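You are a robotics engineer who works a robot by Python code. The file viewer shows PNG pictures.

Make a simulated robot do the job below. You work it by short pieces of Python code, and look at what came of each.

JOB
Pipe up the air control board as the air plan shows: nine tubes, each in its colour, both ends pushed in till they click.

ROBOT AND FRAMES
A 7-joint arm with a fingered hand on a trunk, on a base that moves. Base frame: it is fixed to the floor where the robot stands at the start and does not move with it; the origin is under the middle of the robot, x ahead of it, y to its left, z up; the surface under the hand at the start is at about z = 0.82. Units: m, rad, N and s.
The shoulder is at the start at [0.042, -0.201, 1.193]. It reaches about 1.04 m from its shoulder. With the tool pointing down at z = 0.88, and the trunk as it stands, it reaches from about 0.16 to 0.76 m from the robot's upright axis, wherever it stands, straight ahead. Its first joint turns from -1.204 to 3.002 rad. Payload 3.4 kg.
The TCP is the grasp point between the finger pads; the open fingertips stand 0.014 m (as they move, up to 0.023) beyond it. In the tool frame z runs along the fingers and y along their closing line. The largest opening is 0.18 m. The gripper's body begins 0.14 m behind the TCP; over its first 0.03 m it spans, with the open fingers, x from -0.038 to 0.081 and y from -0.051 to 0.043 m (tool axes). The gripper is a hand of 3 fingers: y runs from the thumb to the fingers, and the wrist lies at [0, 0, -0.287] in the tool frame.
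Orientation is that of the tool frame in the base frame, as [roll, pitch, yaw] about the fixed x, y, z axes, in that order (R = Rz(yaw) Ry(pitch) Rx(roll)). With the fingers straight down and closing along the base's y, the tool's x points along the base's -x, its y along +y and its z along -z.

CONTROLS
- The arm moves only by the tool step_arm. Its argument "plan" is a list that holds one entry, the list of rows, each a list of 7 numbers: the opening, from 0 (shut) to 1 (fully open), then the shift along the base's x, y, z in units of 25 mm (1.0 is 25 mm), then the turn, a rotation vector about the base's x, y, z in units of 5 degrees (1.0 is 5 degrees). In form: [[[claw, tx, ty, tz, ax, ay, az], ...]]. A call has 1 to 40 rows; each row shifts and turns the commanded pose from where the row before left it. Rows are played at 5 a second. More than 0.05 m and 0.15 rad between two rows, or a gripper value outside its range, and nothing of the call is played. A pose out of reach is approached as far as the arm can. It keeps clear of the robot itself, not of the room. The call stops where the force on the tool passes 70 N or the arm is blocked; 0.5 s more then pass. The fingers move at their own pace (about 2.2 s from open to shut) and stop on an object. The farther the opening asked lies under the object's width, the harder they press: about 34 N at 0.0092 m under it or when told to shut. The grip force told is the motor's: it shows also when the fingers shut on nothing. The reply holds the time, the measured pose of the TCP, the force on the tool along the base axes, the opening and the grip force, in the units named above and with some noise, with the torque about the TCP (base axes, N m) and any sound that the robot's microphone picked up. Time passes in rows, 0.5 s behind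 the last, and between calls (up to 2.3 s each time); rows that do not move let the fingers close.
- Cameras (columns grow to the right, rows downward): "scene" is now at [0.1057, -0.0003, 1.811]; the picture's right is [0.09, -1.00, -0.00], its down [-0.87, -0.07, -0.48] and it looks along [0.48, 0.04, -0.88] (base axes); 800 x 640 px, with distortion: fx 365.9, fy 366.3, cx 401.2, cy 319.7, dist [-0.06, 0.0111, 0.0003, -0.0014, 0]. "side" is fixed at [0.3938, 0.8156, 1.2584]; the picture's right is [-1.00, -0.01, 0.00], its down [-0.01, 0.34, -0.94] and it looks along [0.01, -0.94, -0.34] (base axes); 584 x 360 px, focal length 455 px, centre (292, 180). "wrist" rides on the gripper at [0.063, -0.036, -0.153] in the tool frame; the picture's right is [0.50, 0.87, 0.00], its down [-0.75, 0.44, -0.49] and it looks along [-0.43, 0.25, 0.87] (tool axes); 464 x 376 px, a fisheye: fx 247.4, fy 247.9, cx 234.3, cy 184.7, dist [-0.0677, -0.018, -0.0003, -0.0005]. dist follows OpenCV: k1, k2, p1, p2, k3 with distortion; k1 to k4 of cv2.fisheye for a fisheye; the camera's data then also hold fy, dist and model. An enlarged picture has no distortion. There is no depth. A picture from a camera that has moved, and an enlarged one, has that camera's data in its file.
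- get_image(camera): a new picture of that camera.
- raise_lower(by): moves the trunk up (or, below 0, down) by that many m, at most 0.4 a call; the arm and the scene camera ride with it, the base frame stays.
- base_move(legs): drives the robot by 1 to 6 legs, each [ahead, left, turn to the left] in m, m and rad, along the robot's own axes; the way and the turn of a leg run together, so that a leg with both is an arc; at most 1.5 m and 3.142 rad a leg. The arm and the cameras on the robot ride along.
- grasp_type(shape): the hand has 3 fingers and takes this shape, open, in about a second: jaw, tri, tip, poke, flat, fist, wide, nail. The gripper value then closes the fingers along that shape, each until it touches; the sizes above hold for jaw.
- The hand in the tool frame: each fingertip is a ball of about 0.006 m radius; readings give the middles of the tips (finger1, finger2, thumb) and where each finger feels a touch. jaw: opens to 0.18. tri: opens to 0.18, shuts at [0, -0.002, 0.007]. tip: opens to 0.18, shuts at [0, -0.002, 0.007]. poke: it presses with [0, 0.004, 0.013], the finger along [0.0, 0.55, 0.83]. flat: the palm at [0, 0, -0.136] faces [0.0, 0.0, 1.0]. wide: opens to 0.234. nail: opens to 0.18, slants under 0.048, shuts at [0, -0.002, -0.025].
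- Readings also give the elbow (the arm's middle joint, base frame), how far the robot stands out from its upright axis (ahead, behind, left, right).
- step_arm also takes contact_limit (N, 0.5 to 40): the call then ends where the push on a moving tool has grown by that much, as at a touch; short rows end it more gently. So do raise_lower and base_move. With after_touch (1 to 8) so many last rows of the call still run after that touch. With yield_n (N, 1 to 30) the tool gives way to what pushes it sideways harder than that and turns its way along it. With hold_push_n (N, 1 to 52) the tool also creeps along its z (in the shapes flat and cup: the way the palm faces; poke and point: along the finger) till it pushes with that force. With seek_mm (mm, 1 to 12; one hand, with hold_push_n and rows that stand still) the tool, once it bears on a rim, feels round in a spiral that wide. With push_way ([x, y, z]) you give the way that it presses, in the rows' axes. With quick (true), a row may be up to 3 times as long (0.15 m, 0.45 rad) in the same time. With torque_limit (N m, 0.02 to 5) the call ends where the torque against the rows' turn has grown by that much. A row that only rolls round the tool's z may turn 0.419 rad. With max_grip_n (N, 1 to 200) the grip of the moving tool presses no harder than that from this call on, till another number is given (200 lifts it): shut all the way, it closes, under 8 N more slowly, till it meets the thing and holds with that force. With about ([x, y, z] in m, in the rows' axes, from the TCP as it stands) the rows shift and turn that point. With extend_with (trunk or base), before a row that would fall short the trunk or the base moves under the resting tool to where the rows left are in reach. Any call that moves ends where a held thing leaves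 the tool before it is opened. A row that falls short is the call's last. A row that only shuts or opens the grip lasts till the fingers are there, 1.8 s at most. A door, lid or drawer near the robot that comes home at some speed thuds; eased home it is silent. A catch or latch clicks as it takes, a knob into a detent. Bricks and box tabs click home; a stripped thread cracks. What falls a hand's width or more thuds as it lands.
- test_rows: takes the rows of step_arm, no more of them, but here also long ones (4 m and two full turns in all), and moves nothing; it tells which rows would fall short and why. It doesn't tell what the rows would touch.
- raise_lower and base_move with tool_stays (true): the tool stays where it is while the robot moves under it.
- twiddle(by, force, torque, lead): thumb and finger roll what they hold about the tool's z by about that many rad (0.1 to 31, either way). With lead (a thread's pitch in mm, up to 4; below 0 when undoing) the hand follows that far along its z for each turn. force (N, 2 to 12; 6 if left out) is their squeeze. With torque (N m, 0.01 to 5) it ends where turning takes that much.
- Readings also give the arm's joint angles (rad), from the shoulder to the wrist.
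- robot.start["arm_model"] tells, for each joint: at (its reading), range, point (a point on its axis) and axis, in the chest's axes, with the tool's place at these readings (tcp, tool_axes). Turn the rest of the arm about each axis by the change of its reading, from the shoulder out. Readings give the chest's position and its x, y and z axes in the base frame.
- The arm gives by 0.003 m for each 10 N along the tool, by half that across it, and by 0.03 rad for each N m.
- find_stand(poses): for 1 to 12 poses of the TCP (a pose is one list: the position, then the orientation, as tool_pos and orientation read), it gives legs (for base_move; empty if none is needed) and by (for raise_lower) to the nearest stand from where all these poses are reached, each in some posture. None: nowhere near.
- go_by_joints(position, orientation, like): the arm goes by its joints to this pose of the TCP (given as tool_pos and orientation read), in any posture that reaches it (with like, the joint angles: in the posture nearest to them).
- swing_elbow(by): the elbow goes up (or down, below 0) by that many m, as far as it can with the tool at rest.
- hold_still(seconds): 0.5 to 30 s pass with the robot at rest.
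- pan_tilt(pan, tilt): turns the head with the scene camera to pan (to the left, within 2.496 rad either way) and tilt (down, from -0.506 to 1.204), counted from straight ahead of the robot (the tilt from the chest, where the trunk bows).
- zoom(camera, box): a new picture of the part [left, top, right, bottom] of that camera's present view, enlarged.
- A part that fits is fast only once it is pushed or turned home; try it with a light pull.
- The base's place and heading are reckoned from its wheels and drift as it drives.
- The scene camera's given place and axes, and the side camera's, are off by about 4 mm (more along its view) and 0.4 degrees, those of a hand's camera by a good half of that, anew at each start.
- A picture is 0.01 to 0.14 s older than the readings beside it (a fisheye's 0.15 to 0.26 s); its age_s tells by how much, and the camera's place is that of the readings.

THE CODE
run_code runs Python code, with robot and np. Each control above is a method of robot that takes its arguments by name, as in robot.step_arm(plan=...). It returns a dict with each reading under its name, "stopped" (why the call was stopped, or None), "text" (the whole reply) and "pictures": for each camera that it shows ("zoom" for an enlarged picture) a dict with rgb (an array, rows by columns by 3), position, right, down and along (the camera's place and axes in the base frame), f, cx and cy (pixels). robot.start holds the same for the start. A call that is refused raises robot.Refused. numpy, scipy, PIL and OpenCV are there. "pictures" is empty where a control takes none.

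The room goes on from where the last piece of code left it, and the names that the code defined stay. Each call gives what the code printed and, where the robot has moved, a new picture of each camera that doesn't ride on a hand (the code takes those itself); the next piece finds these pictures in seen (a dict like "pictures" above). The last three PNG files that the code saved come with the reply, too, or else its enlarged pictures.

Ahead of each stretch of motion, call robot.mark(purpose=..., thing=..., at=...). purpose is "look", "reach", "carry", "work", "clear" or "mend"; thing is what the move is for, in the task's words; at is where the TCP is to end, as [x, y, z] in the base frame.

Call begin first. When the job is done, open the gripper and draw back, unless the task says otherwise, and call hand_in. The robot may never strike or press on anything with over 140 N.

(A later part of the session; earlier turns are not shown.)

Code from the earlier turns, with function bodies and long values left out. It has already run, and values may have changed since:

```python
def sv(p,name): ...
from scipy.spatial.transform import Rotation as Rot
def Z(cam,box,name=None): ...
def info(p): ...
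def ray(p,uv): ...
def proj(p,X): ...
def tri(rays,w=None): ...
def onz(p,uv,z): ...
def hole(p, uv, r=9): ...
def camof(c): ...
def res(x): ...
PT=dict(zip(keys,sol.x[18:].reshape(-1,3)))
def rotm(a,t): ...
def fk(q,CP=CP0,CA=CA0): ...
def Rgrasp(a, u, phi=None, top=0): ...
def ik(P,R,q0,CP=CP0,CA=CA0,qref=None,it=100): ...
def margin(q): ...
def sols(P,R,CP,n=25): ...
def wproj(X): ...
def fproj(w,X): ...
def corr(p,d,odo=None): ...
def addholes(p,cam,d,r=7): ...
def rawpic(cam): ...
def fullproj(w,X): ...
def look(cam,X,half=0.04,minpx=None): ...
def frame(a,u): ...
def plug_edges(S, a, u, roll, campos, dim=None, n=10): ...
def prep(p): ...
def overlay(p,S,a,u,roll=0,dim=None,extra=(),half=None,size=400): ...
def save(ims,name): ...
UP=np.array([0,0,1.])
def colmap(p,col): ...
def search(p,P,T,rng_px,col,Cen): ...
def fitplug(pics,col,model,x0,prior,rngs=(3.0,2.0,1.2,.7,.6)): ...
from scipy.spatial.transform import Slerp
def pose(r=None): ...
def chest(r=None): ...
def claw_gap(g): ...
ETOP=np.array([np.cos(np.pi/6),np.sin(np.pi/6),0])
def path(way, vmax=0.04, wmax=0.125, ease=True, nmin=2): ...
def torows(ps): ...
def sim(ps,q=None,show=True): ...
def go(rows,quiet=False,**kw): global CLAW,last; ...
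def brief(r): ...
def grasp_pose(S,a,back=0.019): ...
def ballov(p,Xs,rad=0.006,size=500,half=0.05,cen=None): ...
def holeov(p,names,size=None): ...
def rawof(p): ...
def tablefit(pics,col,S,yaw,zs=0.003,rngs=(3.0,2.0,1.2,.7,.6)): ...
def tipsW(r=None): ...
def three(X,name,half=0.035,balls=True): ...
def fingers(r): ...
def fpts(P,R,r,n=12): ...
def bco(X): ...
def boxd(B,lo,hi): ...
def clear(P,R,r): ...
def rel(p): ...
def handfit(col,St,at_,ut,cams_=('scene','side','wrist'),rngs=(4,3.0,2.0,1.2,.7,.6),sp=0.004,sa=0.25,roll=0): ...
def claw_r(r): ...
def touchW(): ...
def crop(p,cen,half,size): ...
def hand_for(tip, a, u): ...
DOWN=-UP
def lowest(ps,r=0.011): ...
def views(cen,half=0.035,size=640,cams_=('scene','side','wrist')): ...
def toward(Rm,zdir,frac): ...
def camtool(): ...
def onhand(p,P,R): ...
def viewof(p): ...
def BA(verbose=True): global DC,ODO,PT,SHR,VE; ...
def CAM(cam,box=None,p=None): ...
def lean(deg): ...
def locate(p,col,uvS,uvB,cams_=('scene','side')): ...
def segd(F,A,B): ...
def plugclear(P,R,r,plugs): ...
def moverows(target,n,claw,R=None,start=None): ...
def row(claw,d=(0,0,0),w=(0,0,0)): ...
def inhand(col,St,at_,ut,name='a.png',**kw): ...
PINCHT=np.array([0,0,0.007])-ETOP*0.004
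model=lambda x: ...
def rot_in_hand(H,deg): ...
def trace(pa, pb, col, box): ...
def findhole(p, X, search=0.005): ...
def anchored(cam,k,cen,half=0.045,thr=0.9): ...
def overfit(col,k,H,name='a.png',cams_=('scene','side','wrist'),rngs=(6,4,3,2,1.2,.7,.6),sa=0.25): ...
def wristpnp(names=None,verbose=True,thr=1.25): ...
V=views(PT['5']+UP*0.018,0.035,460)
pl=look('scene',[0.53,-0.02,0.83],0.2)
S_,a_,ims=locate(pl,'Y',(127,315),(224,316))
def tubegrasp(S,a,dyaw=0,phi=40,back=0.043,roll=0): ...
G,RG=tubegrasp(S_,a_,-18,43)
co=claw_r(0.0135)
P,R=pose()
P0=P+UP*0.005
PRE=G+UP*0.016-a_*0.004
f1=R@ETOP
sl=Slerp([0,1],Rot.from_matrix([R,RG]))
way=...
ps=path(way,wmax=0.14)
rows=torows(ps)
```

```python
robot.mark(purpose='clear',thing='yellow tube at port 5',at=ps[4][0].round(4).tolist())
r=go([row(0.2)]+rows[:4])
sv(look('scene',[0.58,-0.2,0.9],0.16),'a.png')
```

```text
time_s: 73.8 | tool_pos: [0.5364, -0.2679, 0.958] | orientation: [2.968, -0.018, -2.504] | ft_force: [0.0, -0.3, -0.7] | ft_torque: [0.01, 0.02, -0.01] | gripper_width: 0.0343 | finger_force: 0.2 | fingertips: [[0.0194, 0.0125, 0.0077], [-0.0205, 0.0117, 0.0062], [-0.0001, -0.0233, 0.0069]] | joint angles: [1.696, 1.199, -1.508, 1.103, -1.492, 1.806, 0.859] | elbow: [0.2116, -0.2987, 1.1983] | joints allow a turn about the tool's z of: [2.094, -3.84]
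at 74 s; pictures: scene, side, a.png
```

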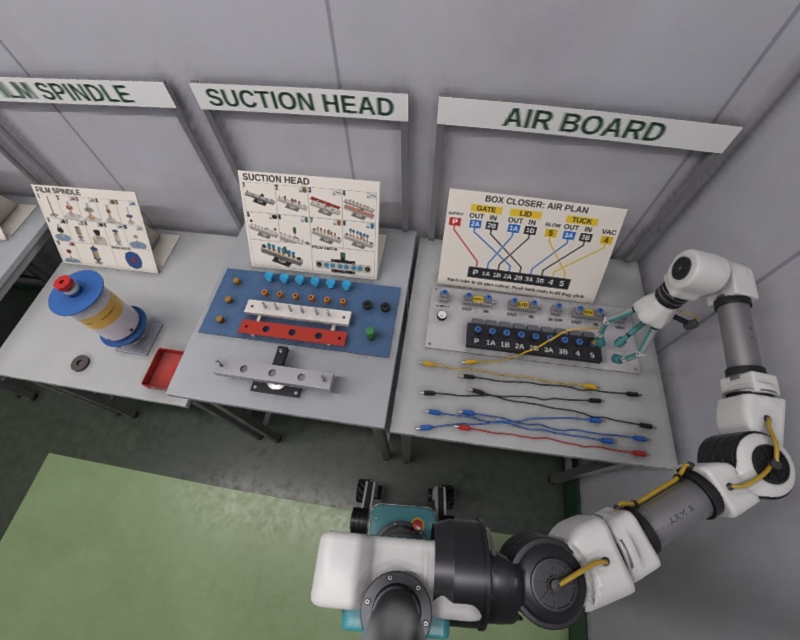

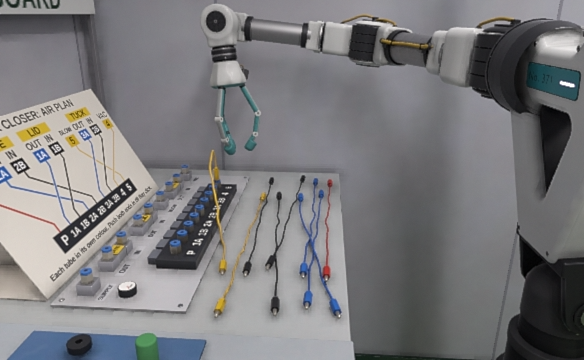

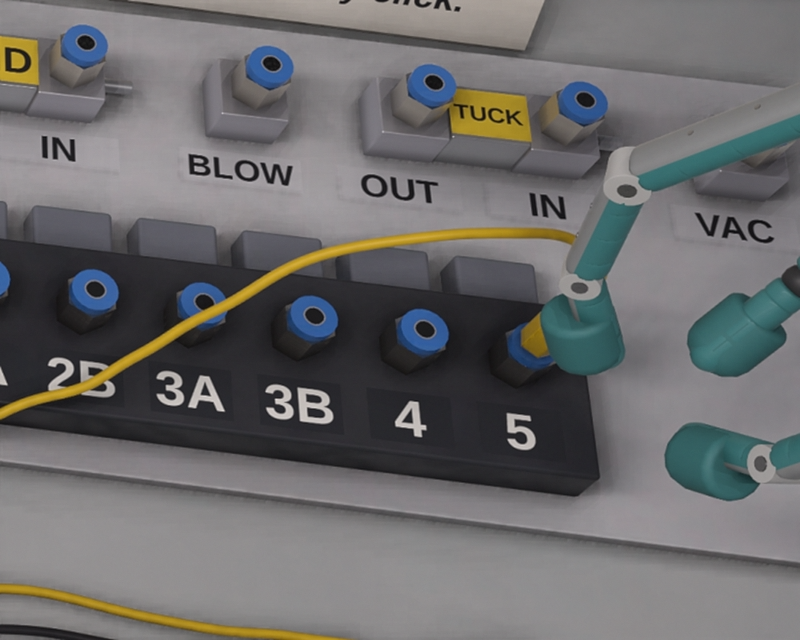

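```python
def refit(col,S,a,cams_=('scene','side'),name='a.png',zs=0.0005,rngs=(5,3,2,1.2,.7,.6)):
    pics=[look(c,S,0.04) for c in cams_]
    S=np.array([S[0],S[1],0.8272])
    x,e,n,ims=tablefit(pics,col,S,np.arctan2(a[1],a[0]),zs=zs,rngs=rngs);print('plug',x.round(4),e,n);save(ims,name)
    return x[:3].copy(),np.array([np.cos(x[3]),np.sin(x[3]),0])
S_,a_=refit('Y',S_,a_)
G,RG=tubegrasp(S_,a_,-18,43);PRE=G+UP*0.016-a_*0.004
P,R=pose();sl=Slerp([0,1],Rot.from_matrix([R,RG]))
way=[(P,R,0.18),(np.array([0.50,-0.15,0.962]),sl(0.38).as_matrix(),0.13),(PRE+UP*0.035-RG[:,2]*0.03,sl(0.92).as_matrix(),co),(PRE,RG,co)]
ps=path(way,wmax=0.142);rows=torows(ps);print(len(rows))
for q in rows: q[0]=co
robot.mark(purpose='reach',thing='yellow tube, left end',at=G.round(4).tolist())
r=go(rows);print(pose()[0]-PRE)
E=wristpnp()
def precheck(col,S,a,back=0.043,name='b.png'):
    S2,a2=refit(col,S,a,cams_=('wrist',),name='c.png',zs=0.0003)
    V=views(S-a*0.025+UP*0.005,0.04,460)
    save([overlay(q,S,a,UP,size=460,half=0.045,extra=list(tipsW())+[S-a*back]) for q in V],name);return S2,a2
S2,a2=precheck('Y',S_,a_)
```

```text
plug [ 5.2290e-01  9.6200e-02  8.2690e-01  1.6705e+00 -7.4000e-03  1.5000e-03] 0.08 [35, 33]
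17
time_s: 77.8 | tool_pos: [0.5246, 0.0482, 0.8539] | orientation: [2.649, -0.691, 2.064] | ft_force: [0.4, -0.6, 0.5] | ft_torque: [0.0, -0.05, 0.04] | gripper_width: 0.0142 | finger_force: 0.0 | fingertips: [[0.0119, 0.0062, 0.0069], [-0.012, 0.0072, 0.0076], [0.0005, -0.0134, 0.0072]] | joint angles: [1.248, 1.288, -1.576, 1.702, -0.857, 0.85, 2.784] | elbow: [0.1681, -0.3124, 1.1363] | joints allow a turn about the tool's z of: [0.349, -5.934]
[-0.00246178  0.00112472  0.0011006 ]
true-read mm [1.3 0.4 1.7] +- [0.9 0.5 0.9] rot [-0.0008 -0.0008  0.0006] ['P', '1A', '1B'] res 0.1
plug [ 5.2070e-01  9.5600e-02  8.2730e-01  1.6383e+00 -5.8500e-02 -1.1000e-03] 0.07 [28]
at 78 s; pictures: scene, side, a.png, c.png, b.png
```

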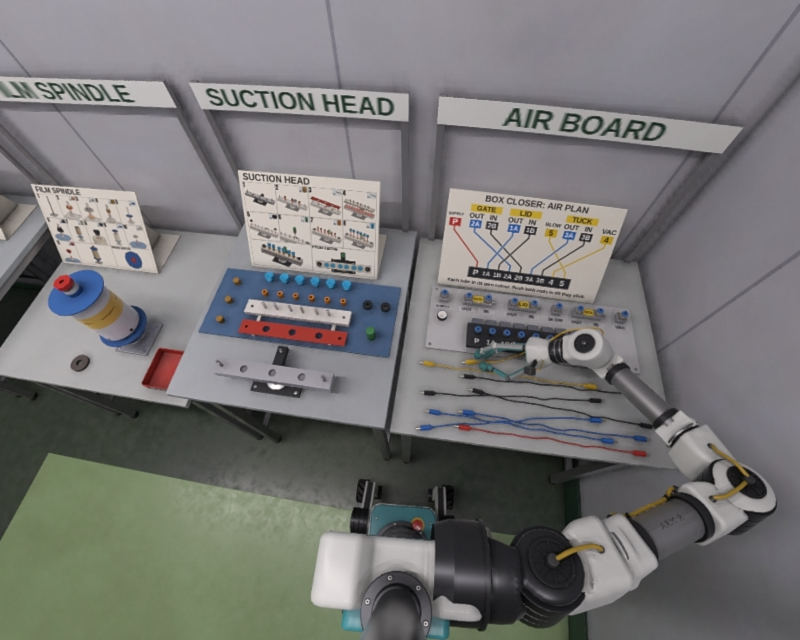

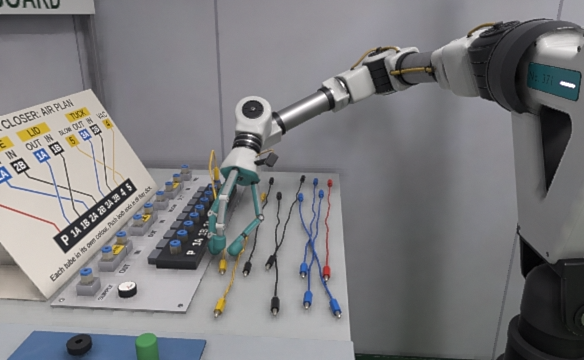

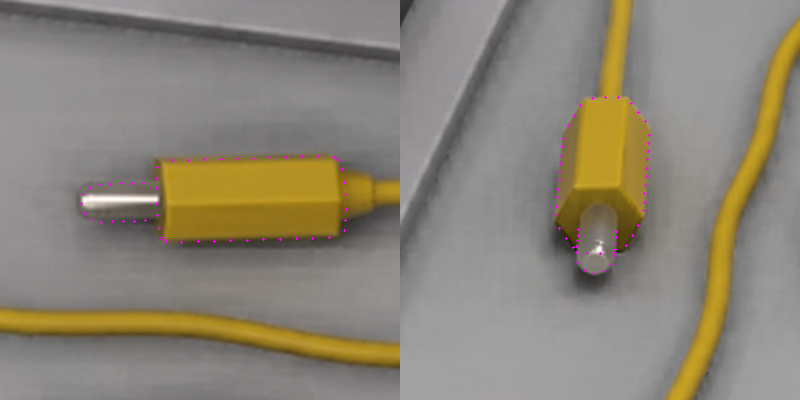

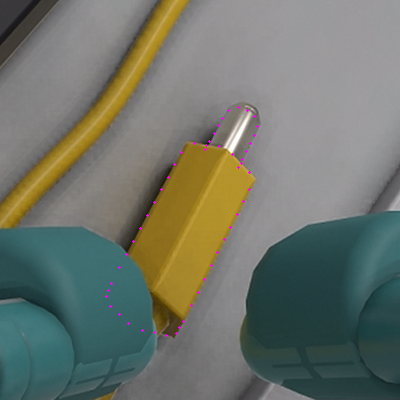

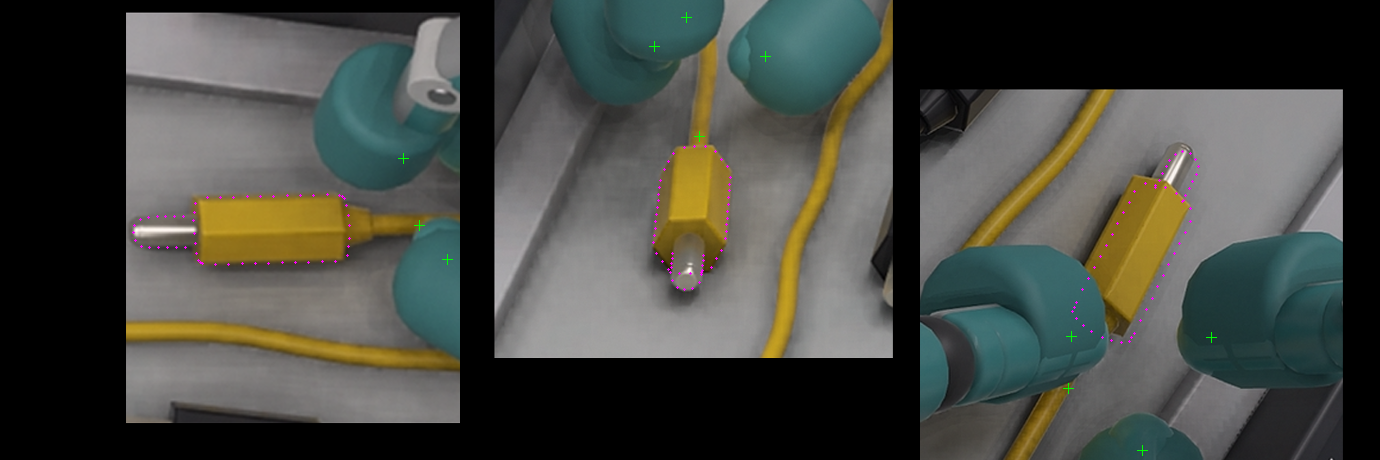

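```python
def grab(G,RG,E,co=co,extra=0.0,lift=0.016,force=14):
    T=G-E
    rows=moverows(T+UP*0.006,2,co,RG)+[row(co,-UP*0.004),row(co,-UP*(0.0022+extra)),row(0,-UP*0.002),row(0,-UP*0.0015),row(0),row(0)]
    r=go(rows,max_grip_n=force);print('tips',(tipsW()+E).round(4).tolist())
    return r
r=grab(G,RG,E)
robot.mark(purpose='carry',thing='yellow tube, left plug to BLOW',at=(PT['BL']+UP*0.068).round(4).tolist())
r=go([row(0,UP*0.005),row(0,UP*0.008-a_*0.003),row(0,UP*0.009-a_*0.005),row(0,UP*0.005-a_*0.003)])
P,R=pose();H0=dict(S=PINCHT+R.T@a_*0.044,a=R.T@a_,u=R.T@UP)
Hx=rot_in_hand(H0,-10);H=inhand('Y',Hx['S'],Hx['a'],Hx['u'],rngs=(6,4,3,2,1.2,.7),sp=0.006)
three(P+R@(H['S']-H['a']*0.02),'b.png',half=0.045)
```

```text
time_s: 80.0 | tool_pos: [0.5275, 0.0506, 0.8342] | orientation: [2.648, -0.691, 2.056] | ft_force: [-1.5, 0.0, 7.4] | mean force: [-2.32, -0.45, 8.55] | ft_torque: [0.07, 0.04, 0.04] | gripper_width: 0.0001 | finger_force: 8.5 | fingertips: [[0.0037, 0.0039, 0.0076], [-0.0048, 0.0065, 0.0075], [0.001, -0.0042, 0.0071]] | touch: [-, -, [-0.0018, -0.0026, 0.0117]] | joint angles: [1.25, 1.271, -1.628, 1.682, -0.829, 0.808, 2.742] | elbow: [0.1738, -0.3064, 1.1343] | joints allow a turn about the tool's z of: [0.349, -5.934]
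tips [[0.5323, 0.0596, 0.8346], [0.5377, 0.0541, 0.8302], [0.5257, 0.0562, 0.8302]]
time_s: 81.4 | tool_pos: [0.5295, 0.0394, 0.8563] | orientation: [2.652, -0.687, 2.054] | ft_force: [-0.1, 0.5, -0.1] | ft_torque: [-0.02, 0.01, -0.02] | gripper_width: 0.0001 | finger_force: 6.2 | fingertips: [[0.0032, 0.0035, 0.0081], [-0.0031, 0.0048, 0.008], [0.001, -0.0042, 0.0071]] | joint angles: [1.283, 1.3, -1.609, 1.695, -0.841, 0.855, 2.775] | elbow: [0.166, -0.3136, 1.1423] | joints allow a turn about the tool's z of: [0.349, -5.934]
plug [0.5257 0.085  0.8423] [-0.098  0.98  -0.174] roll 0.0 9 [0, 0, 0]
tips (along,up,side) [[-0.0391, 0.005, 0.0034], [-0.0429, 0.0008, 0.0064], [-0.0411, 0.0011, -0.0033]] phi 36.6
at 81 s; pictures: scene, side, a.png, b.png
```

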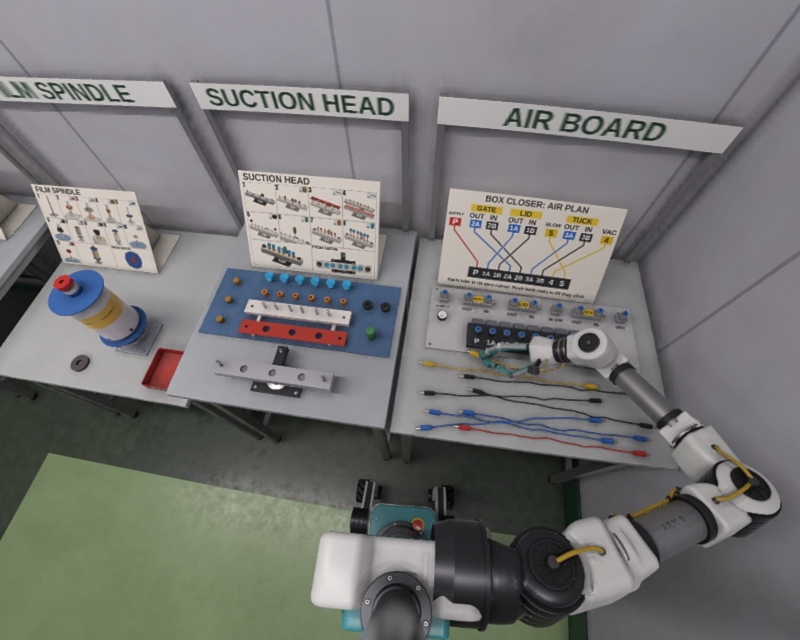

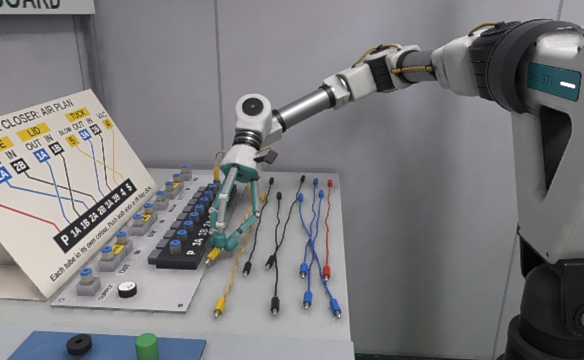

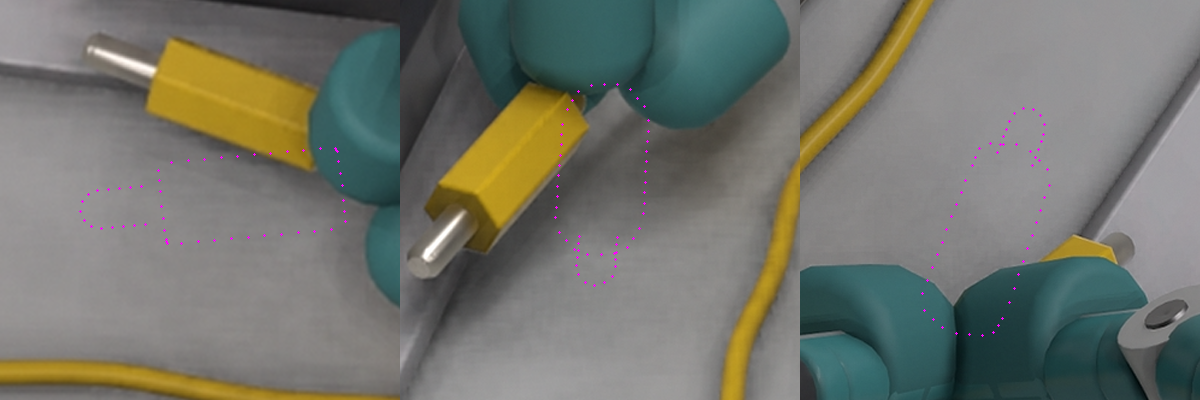

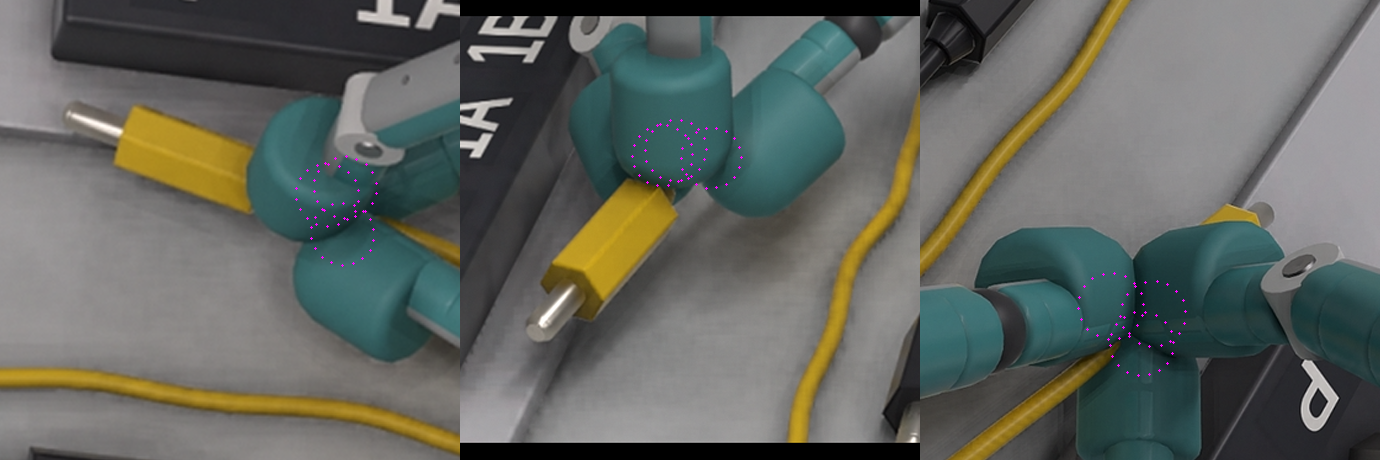

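```python
def nominal(phi):
    ph=np.radians(phi);a=np.cos(ph)*np.array([0,0,1.])+np.sin(ph)*ETOP;u=-np.sin(ph)*np.array([0,0,1.])+np.cos(ph)*ETOP
    return dict(S=PINCHT+a*0.044,a=a,u=u)
Hx=rot_in_hand(nominal(43),-10);Hm=inhand('Y',Hx['S'],Hx['a'],Hx['u'],rngs=(6,4,3,2,1.2,.7),sp=0.006)
H=nominal(41);P,R=pose()
Ph,Rh=hand_for(PT['BL']+UP*0.012,DOWN,lean(-15))
sl=Slerp([0,1],Rot.from_matrix([R,Rh]));print(Rot.from_matrix(Rh@R.T).as_rotvec())
way=[(P,R,0),(np.array([0.525,0.0,0.905]),sl(0.25).as_matrix(),0),(np.array([0.55,-0.075,0.95]),sl(0.75).as_matrix(),0),(Ph+[-0.04,0.02,0.012],sl(0.97).as_matrix(),0),(Ph,Rh,0)]
ps=path(way,vmax=0.03,wmax=0.125);rows=torows(ps);print(len(rows));sim(ps[::3]);lowest(ps[::3],0.007)
```

```text
plug [0.5483 0.084  0.8422] [ 0.446  0.846 -0.292] roll 0.03 0.1 [28, 25, 9]
tips (along,up,side) [[-0.0409, -0.0002, 0.0031], [-0.0419, -0.0043, 0.0079], [-0.0456, -0.0051, -0.0013]] phi 29.2
[-1.25888627 -1.23367702  1.5294792 ]
23
True [ 1.38  1.31 -1.59  1.69 -0.98  0.98  2.69] elbow [ 0.17 -0.32  1.15] wrist [ 0.49 -0.16  1.1 ]
True [ 1.48  1.32 -1.55  1.73 -1.16  1.09  2.55] elbow [ 0.16 -0.32  1.17] wrist [ 0.48 -0.15  1.15]
True [ 1.55  1.34 -1.52  1.8  -1.32  1.16  2.37] elbow [ 0.16 -0.32  1.18] wrist [ 0.47 -0.13  1.18]
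True [ 1.6   1.37 -1.5   1.87 -1.48  1.18  2.17] elbow [ 0.15 -0.32  1.19] wrist [ 0.45 -0.12  1.2 ]
True [ 1.62  1.42 -1.49  1.93 -1.61  1.14  1.92] elbow [ 0.13 -0.33  1.19] wrist [ 0.43 -0.12  1.2 ]
True [ 1.6   1.43 -1.5   1.83 -1.67  1.02  1.56] elbow [ 0.13 -0.33  1.19] wrist [ 0.44 -0.16  1.19]
True [ 1.56  1.35 -1.51  1.57 -1.61  0.85  1.13] elbow [ 0.16 -0.32  1.18] wrist [ 0.5  -0.21  1.17]
[0.542 0.097 0.847] fingers: table 0.028 manifold 0.01 fit 0.045
[0.53  0.078 0.865] fingers: table 0.052 manifold 0.04 fit 0.053
[0.521 0.05  0.88 ] fingers: table 0.077 manifold 0.063 fit 0.075
[0.518 0.021 0.888] fingers: table 0.096 manifold 0.079 fit 0.089
[ 0.525 -0.01   0.893] fingers: table 0.112 manifold 0.089 fit 0.094
[ 0.541 -0.049  0.894] fingers: table 0.12 manifold 0.095 fit 0.093
[ 0.595 -0.108  0.892] fingers: table 0.12 manifold 0.095 fit 0.076
[ 0.682 -0.169  0.89 ] fingers: table 0.118 manifold 0.094 fit 0.08
at 81 s; pictures: a.png
```

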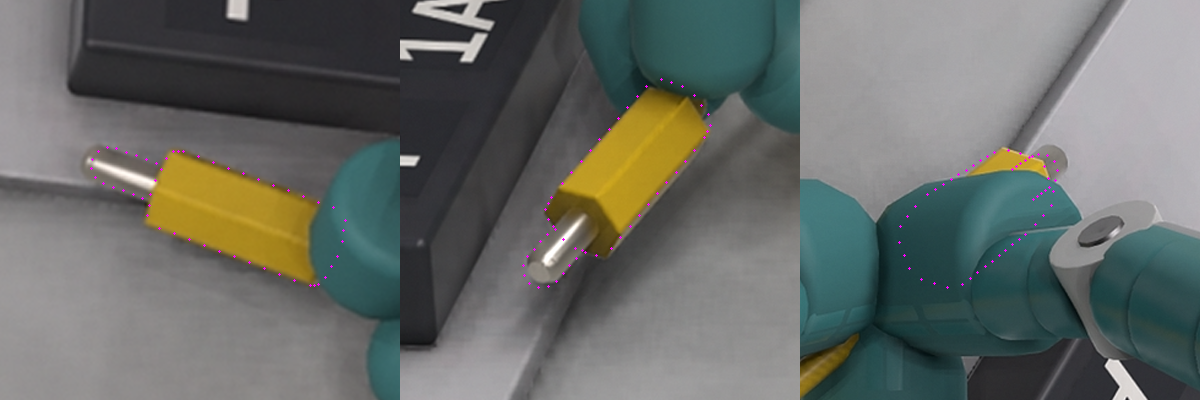

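```python
r=go(rows);print(pose()[0]-Ph)
sv(look('scene',[0.64,-0.18,0.9],0.18),'b.png');sv(look('side',[0.64,-0.18,0.9],0.18),'c.png')
P,R=pose();Sx=P+R@H['S'];ax=R@H['a']
V=views(Sx-ax*0.01,0.05)
save([overlay(q,Sx,ax,R@H['u'],size=460,half=0.05,extra=[PT['BL']]) for q in V],'a.png')
```

```text
time_s: 86.6 | tool_pos: [0.7014, -0.1861, 0.94] | orientation: [-2.724, 0.603, -2.288] | ft_force: [0.3, 0.6, -0.3] | ft_torque: [0.02, -0.02, 0.01] | gripper_width: 0.0001 | finger_force: 6.3 | fingertips: [[0.0032, 0.0048, 0.0073], [-0.0042, 0.0039, 0.0083], [0.001, -0.0042, 0.0071]] | joint angles: [1.484, 1.312, -1.456, 1.501, -1.609, 0.81, 1.031] | elbow: [0.1692, -0.3132, 1.1753] | joints allow a turn about the tool's z of: [1.92, -4.014]
[-0.00220894 -0.00096667  0.00054912]
at 87 s; pictures: scene, side, b.png, c.png, a.png
```

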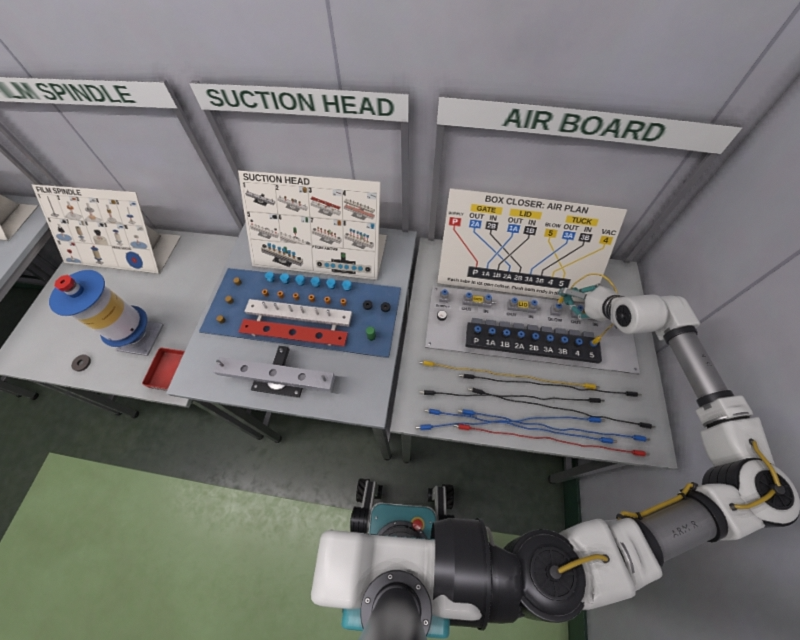

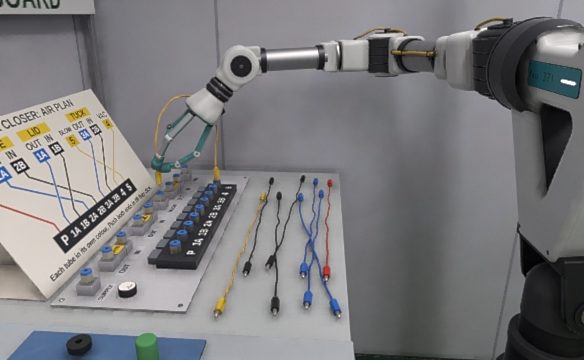

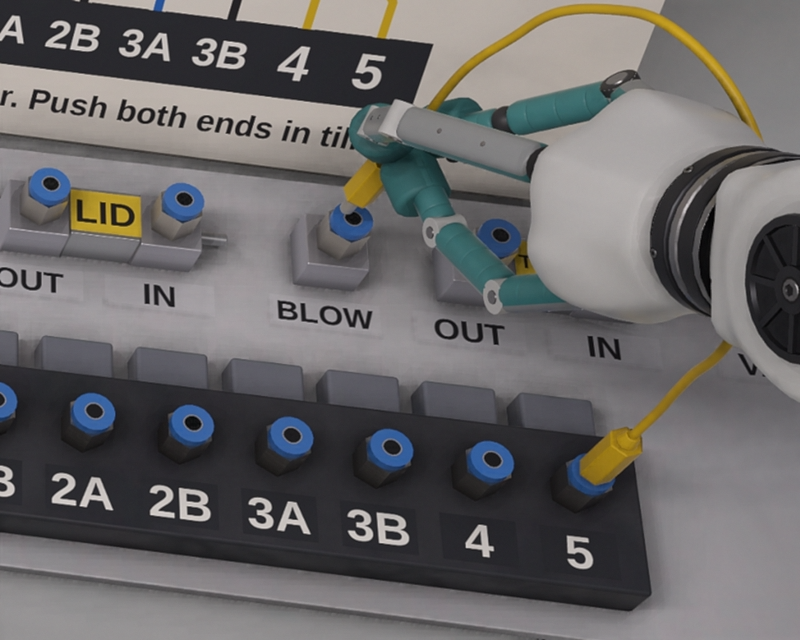

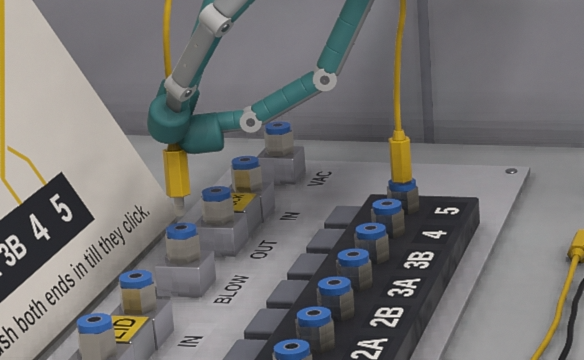

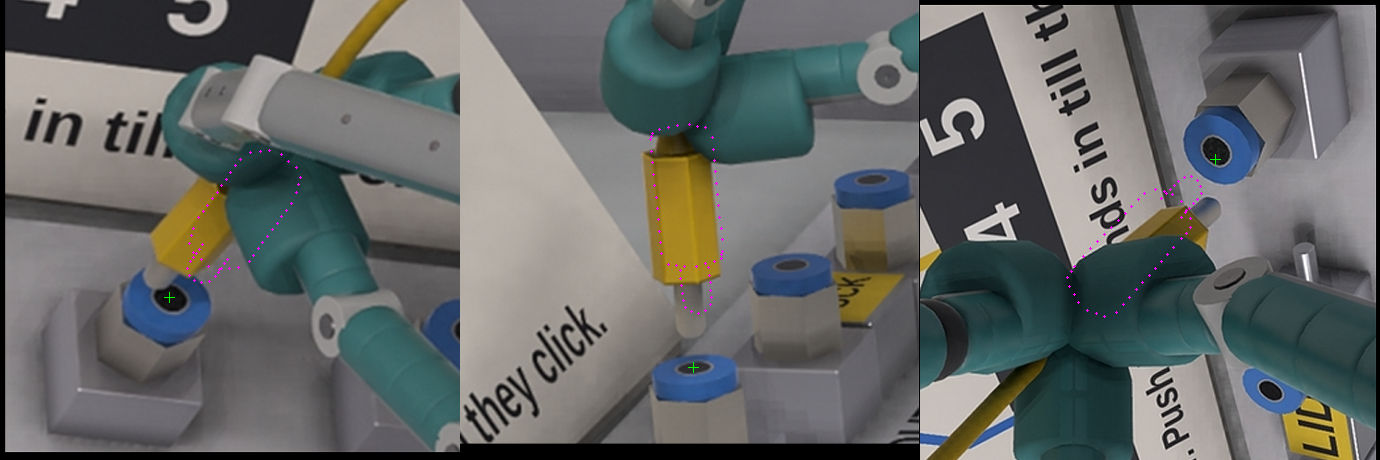

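```python
def shiftH(H,da=0,du=0,ds=0,tu=0,ts=0):
    a,u,s=frame(H['a'],H['u']);piv=H['S']-a*0.036+da*a+du*u+ds*s;a2,u2,_=frame(a+tu*u+ts*s,u)
    return dict(S=piv+a2*0.036,a=a2,u=u2)
H1=overfit('Y','BL',shiftH(H,0.002,0,0.003,0,0.1))
```

```text
scene hole shift mm [ 0.3 -0. ] score 1.59
side hole shift mm [0.1 0.1] score 1.07
wrist hole shift mm [ 0.1 -1.9] score 1.88
tip-hole mm [-2.7  8.1 10.9] axis [-0.011  0.098 -0.995] fit 0.09 [20, 30, 13] [ 0.    -0.001  0.001 -0.005  0.005  0.421]
at 87 s; pictures: a.png
```

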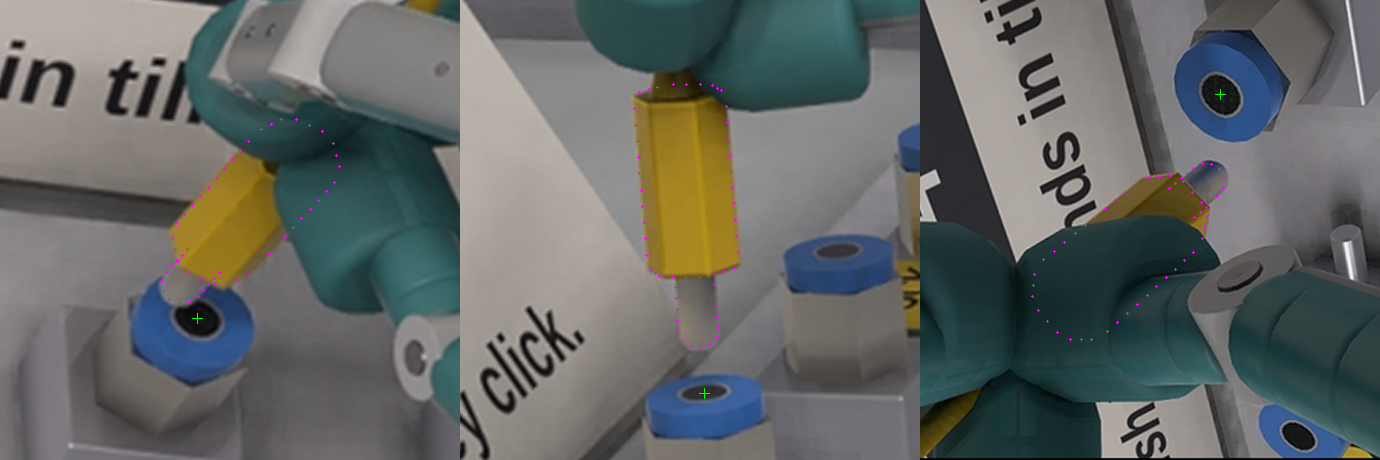

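```python
import inspect
H=H1; P,R=pose()
Pt,Rt=hand_for(PT['BL']+UP*0.0025,DOWN,R@H['u'])
print(P,Pt,np.degrees(np.linalg.norm(Rot.from_matrix(Rt@R.T).as_rotvec())))
robot.mark(purpose='work',thing='yellow tube plug into BLOW',at=list(map(float,Pt)))
r=go(moverows(Pt,2,0,Rt),contact_limit=5)
H2=overfit('Y','BL',H)
```

```text
[ 0.7014 -0.1861  0.94  ] [ 0.70341731 -0.18812984  0.93227407] 5.662255115600361
time_s: 87.9 | tool_pos: [0.7034, -0.1873, 0.9313] | orientation: [-2.65, 0.537, -2.247] | ft_force: [0.2, -1.1, -0.5] | ft_torque: [-0.02, 0.02, 0.01] | gripper_width: 0.0001 | finger_force: 5.9 | fingertips: [[0.0032, 0.0048, 0.0073], [-0.0042, 0.0039, 0.0083], [0.001, -0.0042, 0.0071]] | joint angles: [1.497, 1.297, -1.466, 1.531, -1.742, 0.829, 1.096] | elbow: [0.177, -0.3149, 1.1784] | joints allow a turn about the tool's z of: [1.92, -4.014]
scene hole shift mm [-0.   0.5] score 0.91
side hole shift mm [0.1 0. ] score 1.18
wrist hole shift mm [ 0.  -3.8] score 1.64
tip-hole mm [-1.   2.   2.8] axis [-0.005  0.011 -1.   ] fit 0.1 [14, 31, 11] [-0.001  0.001  0.001 -0.002  0.003 -0.233]
at 88 s; pictures: scene, side, a.png
```

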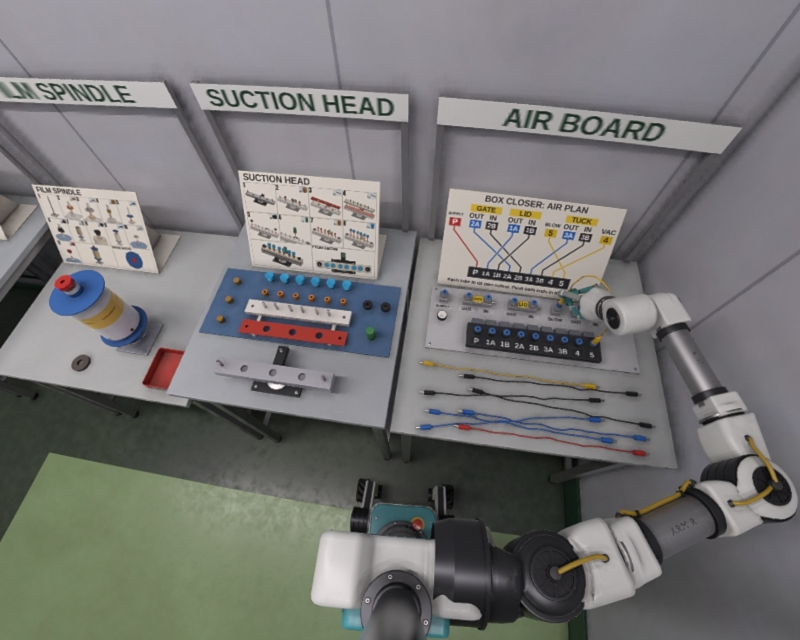

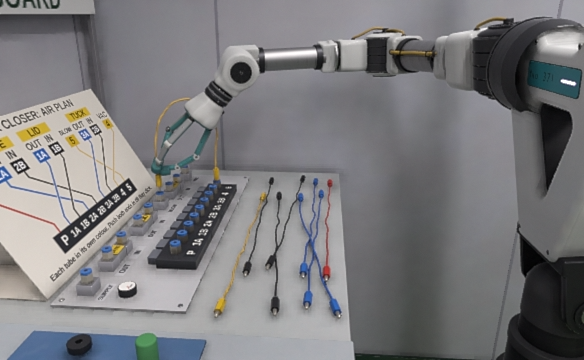

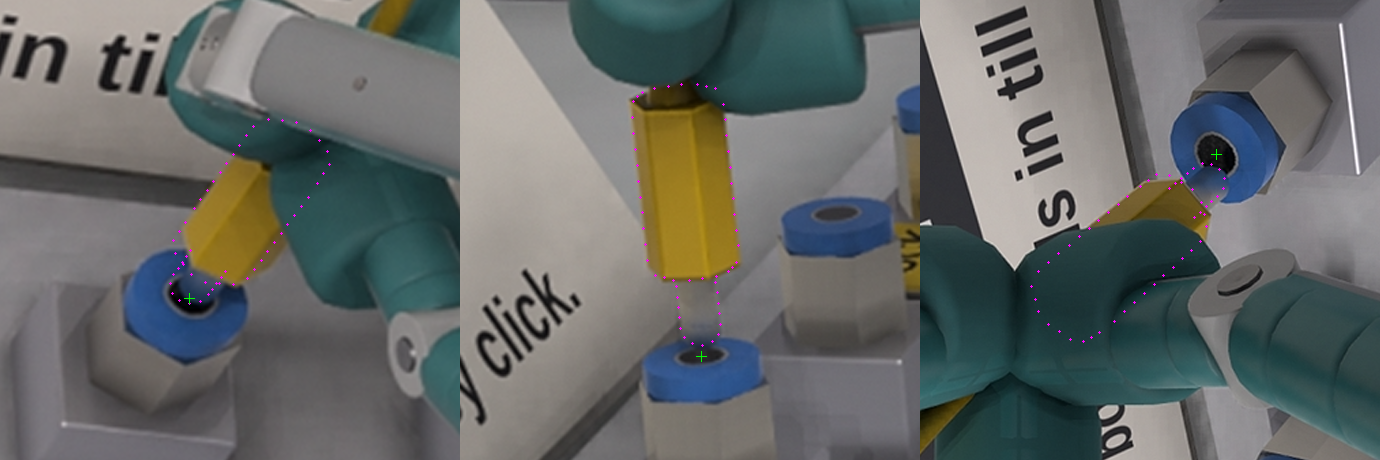

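```python
H=H2; P,R=pose()
rows=[row(0,[0.001,-0.002,-0.0008])]+[row(0,-UP*0.002)]*7
r=go(rows,contact_limit=5)
print(r['stopped'])
H3=overfit('Y','BL',H)
```

```text
time_s: 89.8 | tool_pos: [0.7068, -0.1904, 0.9284] | orientation: [-2.646, 0.545, -2.242] | ft_force: [0.5, 1.0, 1.9] | ft_torque: [0.02, 0.0, 0.02] | gripper_width: 0.0001 | finger_force: 12.1 | fingertips: [[0.0033, 0.0028, 0.0077], [-0.0042, 0.0039, 0.0083], [0.001, -0.0042, 0.0071]] | joint angles: [1.484, 1.295, -1.463, 1.518, -1.738, 0.812, 1.086] | elbow: [0.1775, -0.3129, 1.1742] | joints allow a turn about the tool's z of: [1.92, -4.014] | stopped in row 7: the force on the tool changed by as much as was asked; the commanded pose now lies on the row's line, as far along as the tool got
stopped in row 7: the force on the tool changed by as much as was asked; the commanded pose now lies on the row's line, as far along as the tool got
scene hole shift mm [0.2 0.3] score 1.55
side hole shift mm [0.  0.1] score 1.25
wrist hole shift mm [ 0.4 -1.1] score 1.3
tip-hole mm [ 2.3 -2.6 -0.2] axis [-0.    -0.007 -1.   ] fit 0.14 [17, 29, 13] [ 0.     0.    -0.001  0.007 -0.021  0.361]
at 90 s; pictures: scene, side, a.png
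```

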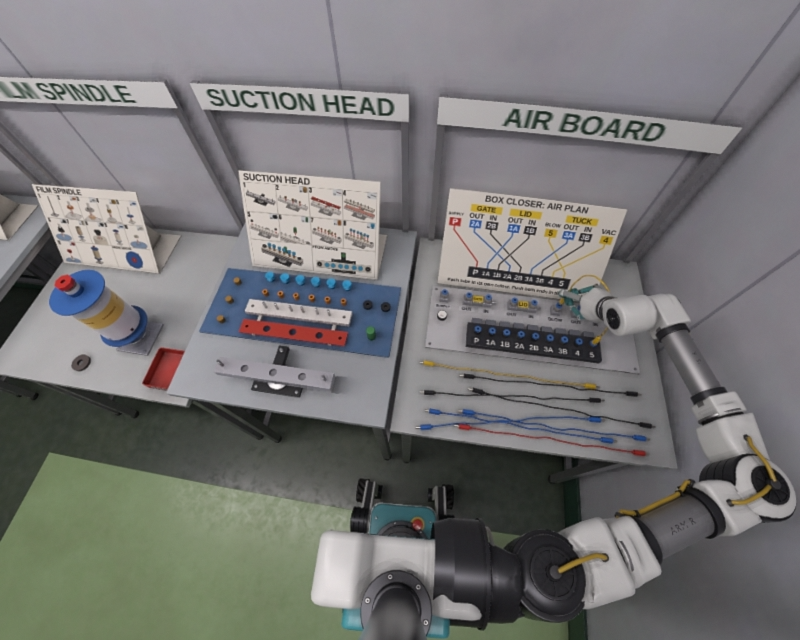

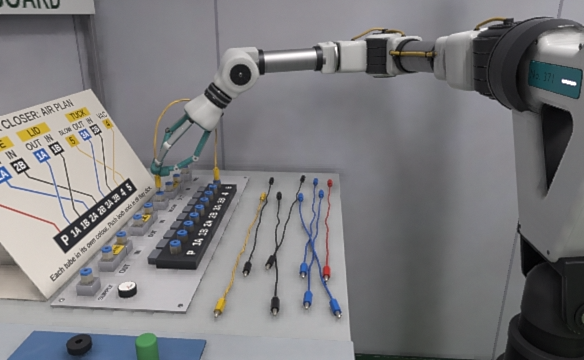

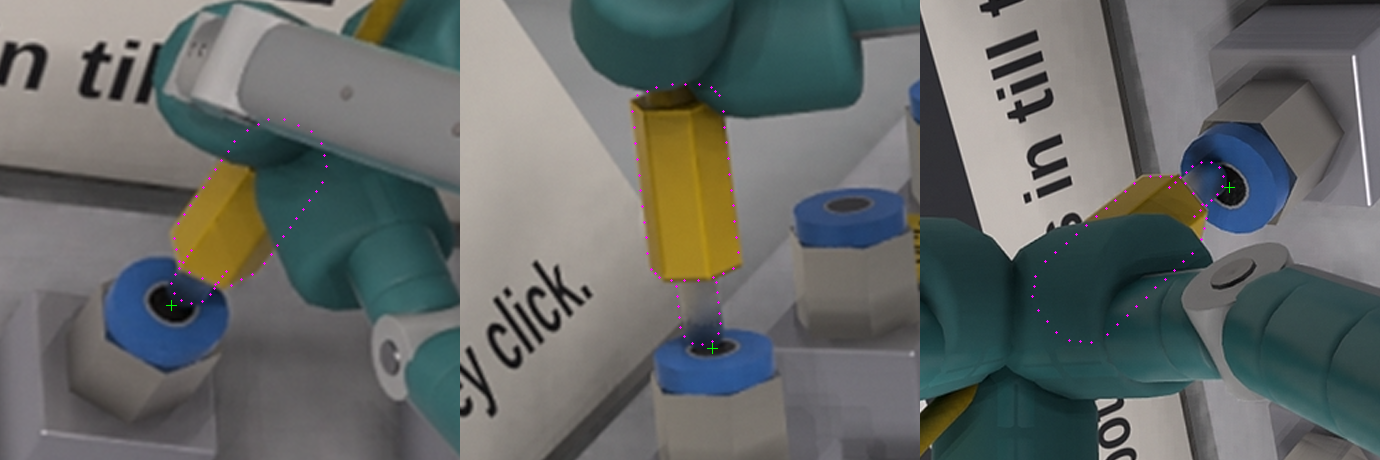

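```python
H=H3
r=go([row(0,[-0.0006,0.0006,0.002]),row(0,[-0.0008,0.0012,0.0])])
H4=overfit('Y','BL',H)
```

```text
time_s: 90.4 | tool_pos: [0.7044, -0.1888, 0.9284] | orientation: [-2.646, 0.545, -2.243] | ft_force: [0.6, -0.5, 0.0] | ft_torque: [0.03, -0.01, -0.02] | gripper_width: 0.0001 | finger_force: 5.5 | fingertips: [[0.0033, 0.0028, 0.0077], [-0.0042, 0.0039, 0.0083], [-0.0002, -0.0046, 0.0068]] | joint angles: [1.487, 1.297, -1.463, 1.527, -1.742, 0.819, 1.094] | elbow: [0.1789, -0.3128, 1.1771] | joints allow a turn about the tool's z of: [1.92, -4.014]
scene hole shift mm [0.1 0.5] score 1.25
side hole shift mm [0.3 0.3] score 0.92
wrist hole shift mm [ 2.  -0.9] score 1.29
tip-hole mm [ 2.1 -1.  -0.1] axis [ 0.02  -0.016 -1.   ] fit 0.07 [17, 30, 4] [-0.    -0.001  0.    -0.018 -0.013  0.384]
at 90 s; pictures: scene, side, a.png
```

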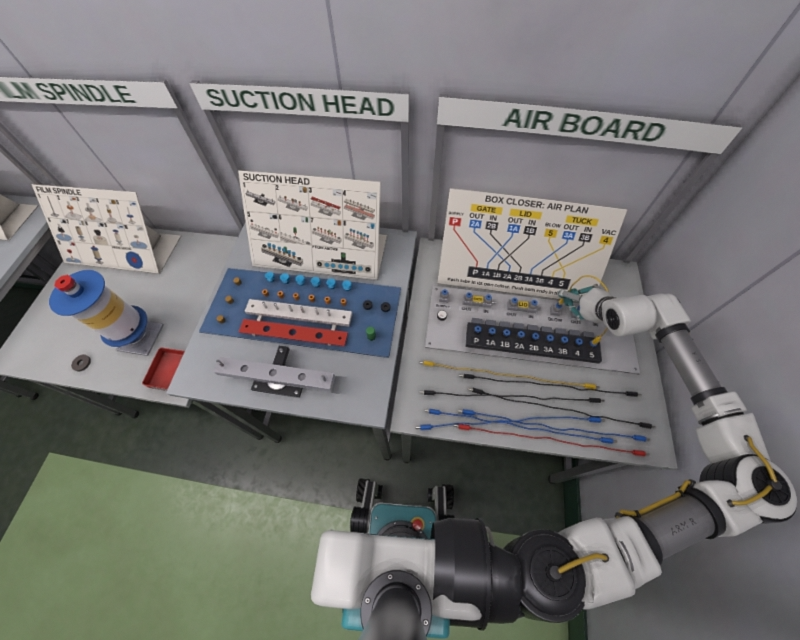

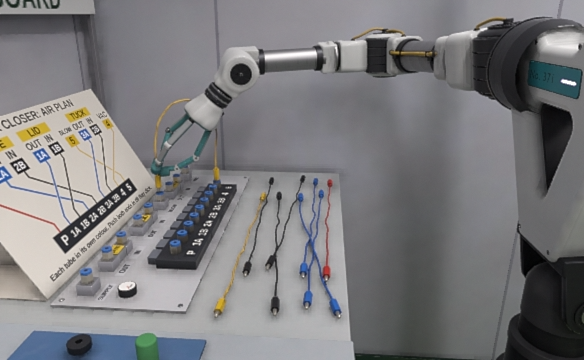

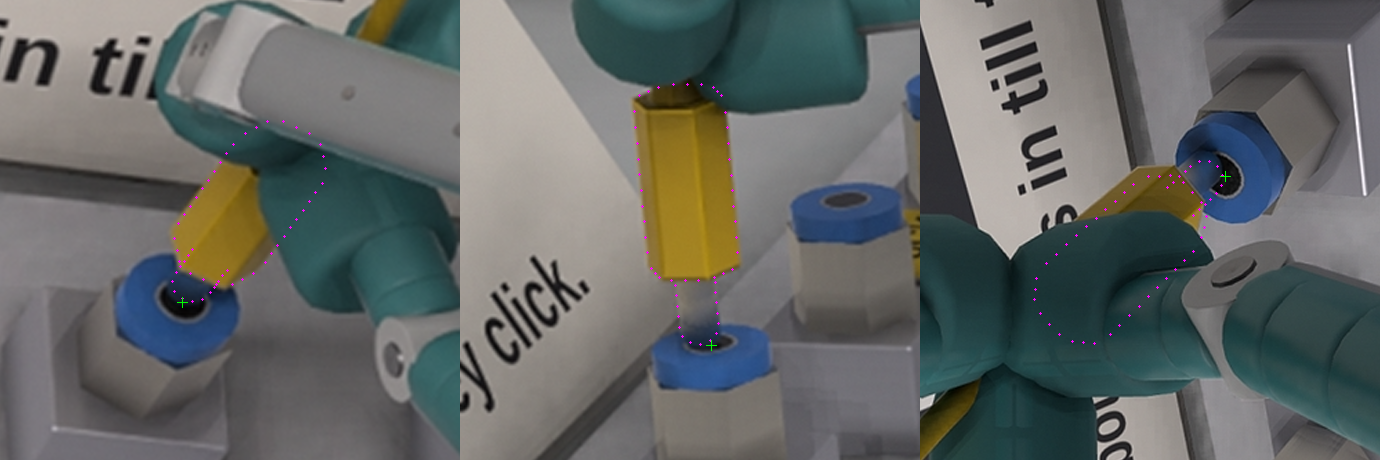

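```python
H4=overfit('Y','BL',H4)
print(pose()[0])
```

```text
scene hole shift mm [0.2 0.4] score 1.26
side hole shift mm [0.3 0.3] score 0.9
wrist hole shift mm [ 2.  -0.9] score 1.28
tip-hole mm [ 2.2 -1.2 -0.1] axis [ 0.024 -0.024 -0.999] fit 0.12 [18, 32, 6] [ 0.     0.     0.    -0.002 -0.008  0.392]
[ 0.7044 -0.1888  0.9284]
at 90 s; pictures: a.png
```

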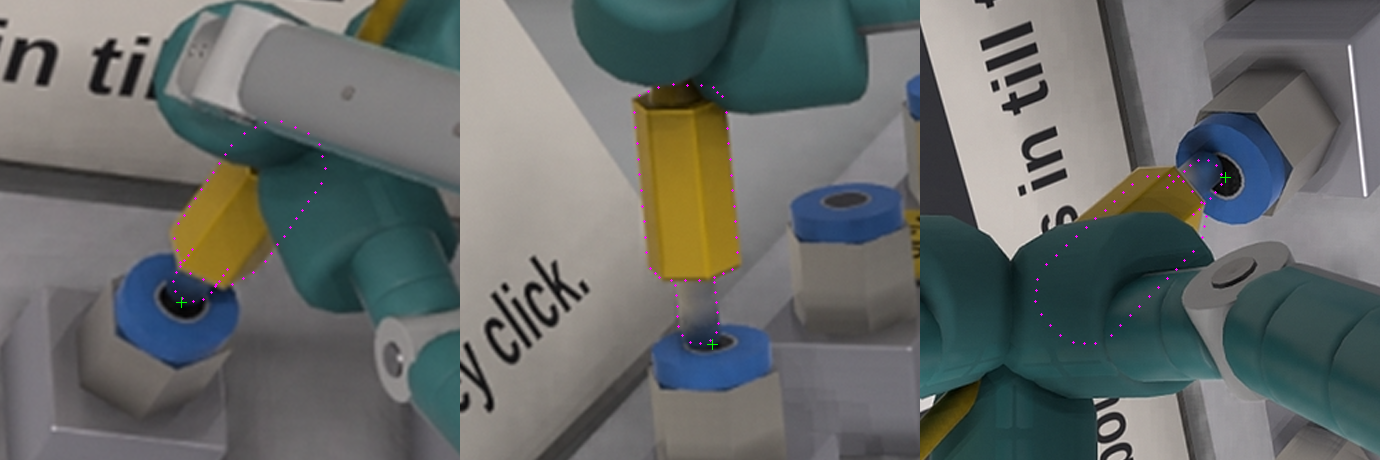

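```python
r=go([row(0,[-0.0008,0.0004,0.001]),row(0,[-0.0008,0.0004,0.0]),row(0),row(0)])
H5=overfit('Y','BL',H4)
```

```text
time_s: 91.3 | tool_pos: [0.7039, -0.1879, 0.9312] | orientation: [-2.646, 0.545, -2.243] | ft_force: [0.9, 0.0, -0.5] | mean force: [-0.39, 0.09, 0.27] | ft_torque: [-0.01, 0.02, -0.01] | gripper_width: 0.0001 | finger_force: 6.7 | fingertips: [[0.0033, 0.0028, 0.0077], [-0.0042, 0.0039, 0.0083], [-0.0002, -0.0046, 0.0068]] | joint angles: [1.489, 1.299, -1.461, 1.534, -1.747, 0.822, 1.101] | elbow: [0.1743, -0.3118, 1.1767] | joints allow a turn about the tool's z of: [1.92, -4.014]
scene hole shift mm [0.3 0.6] score 1.01
side hole shift mm [0.  0.2] score 1.12
wrist hole shift mm [ 0.  -2.2] score 1.37
tip-hole mm [1.  0.8 2. ] axis [ 0.028 -0.019 -0.999] fit 0.09 [18, 30, 13] [ 0.001  0.001  0.001 -0.005  0.004  0.387]
at 91 s; pictures: scene, side, a.png
```

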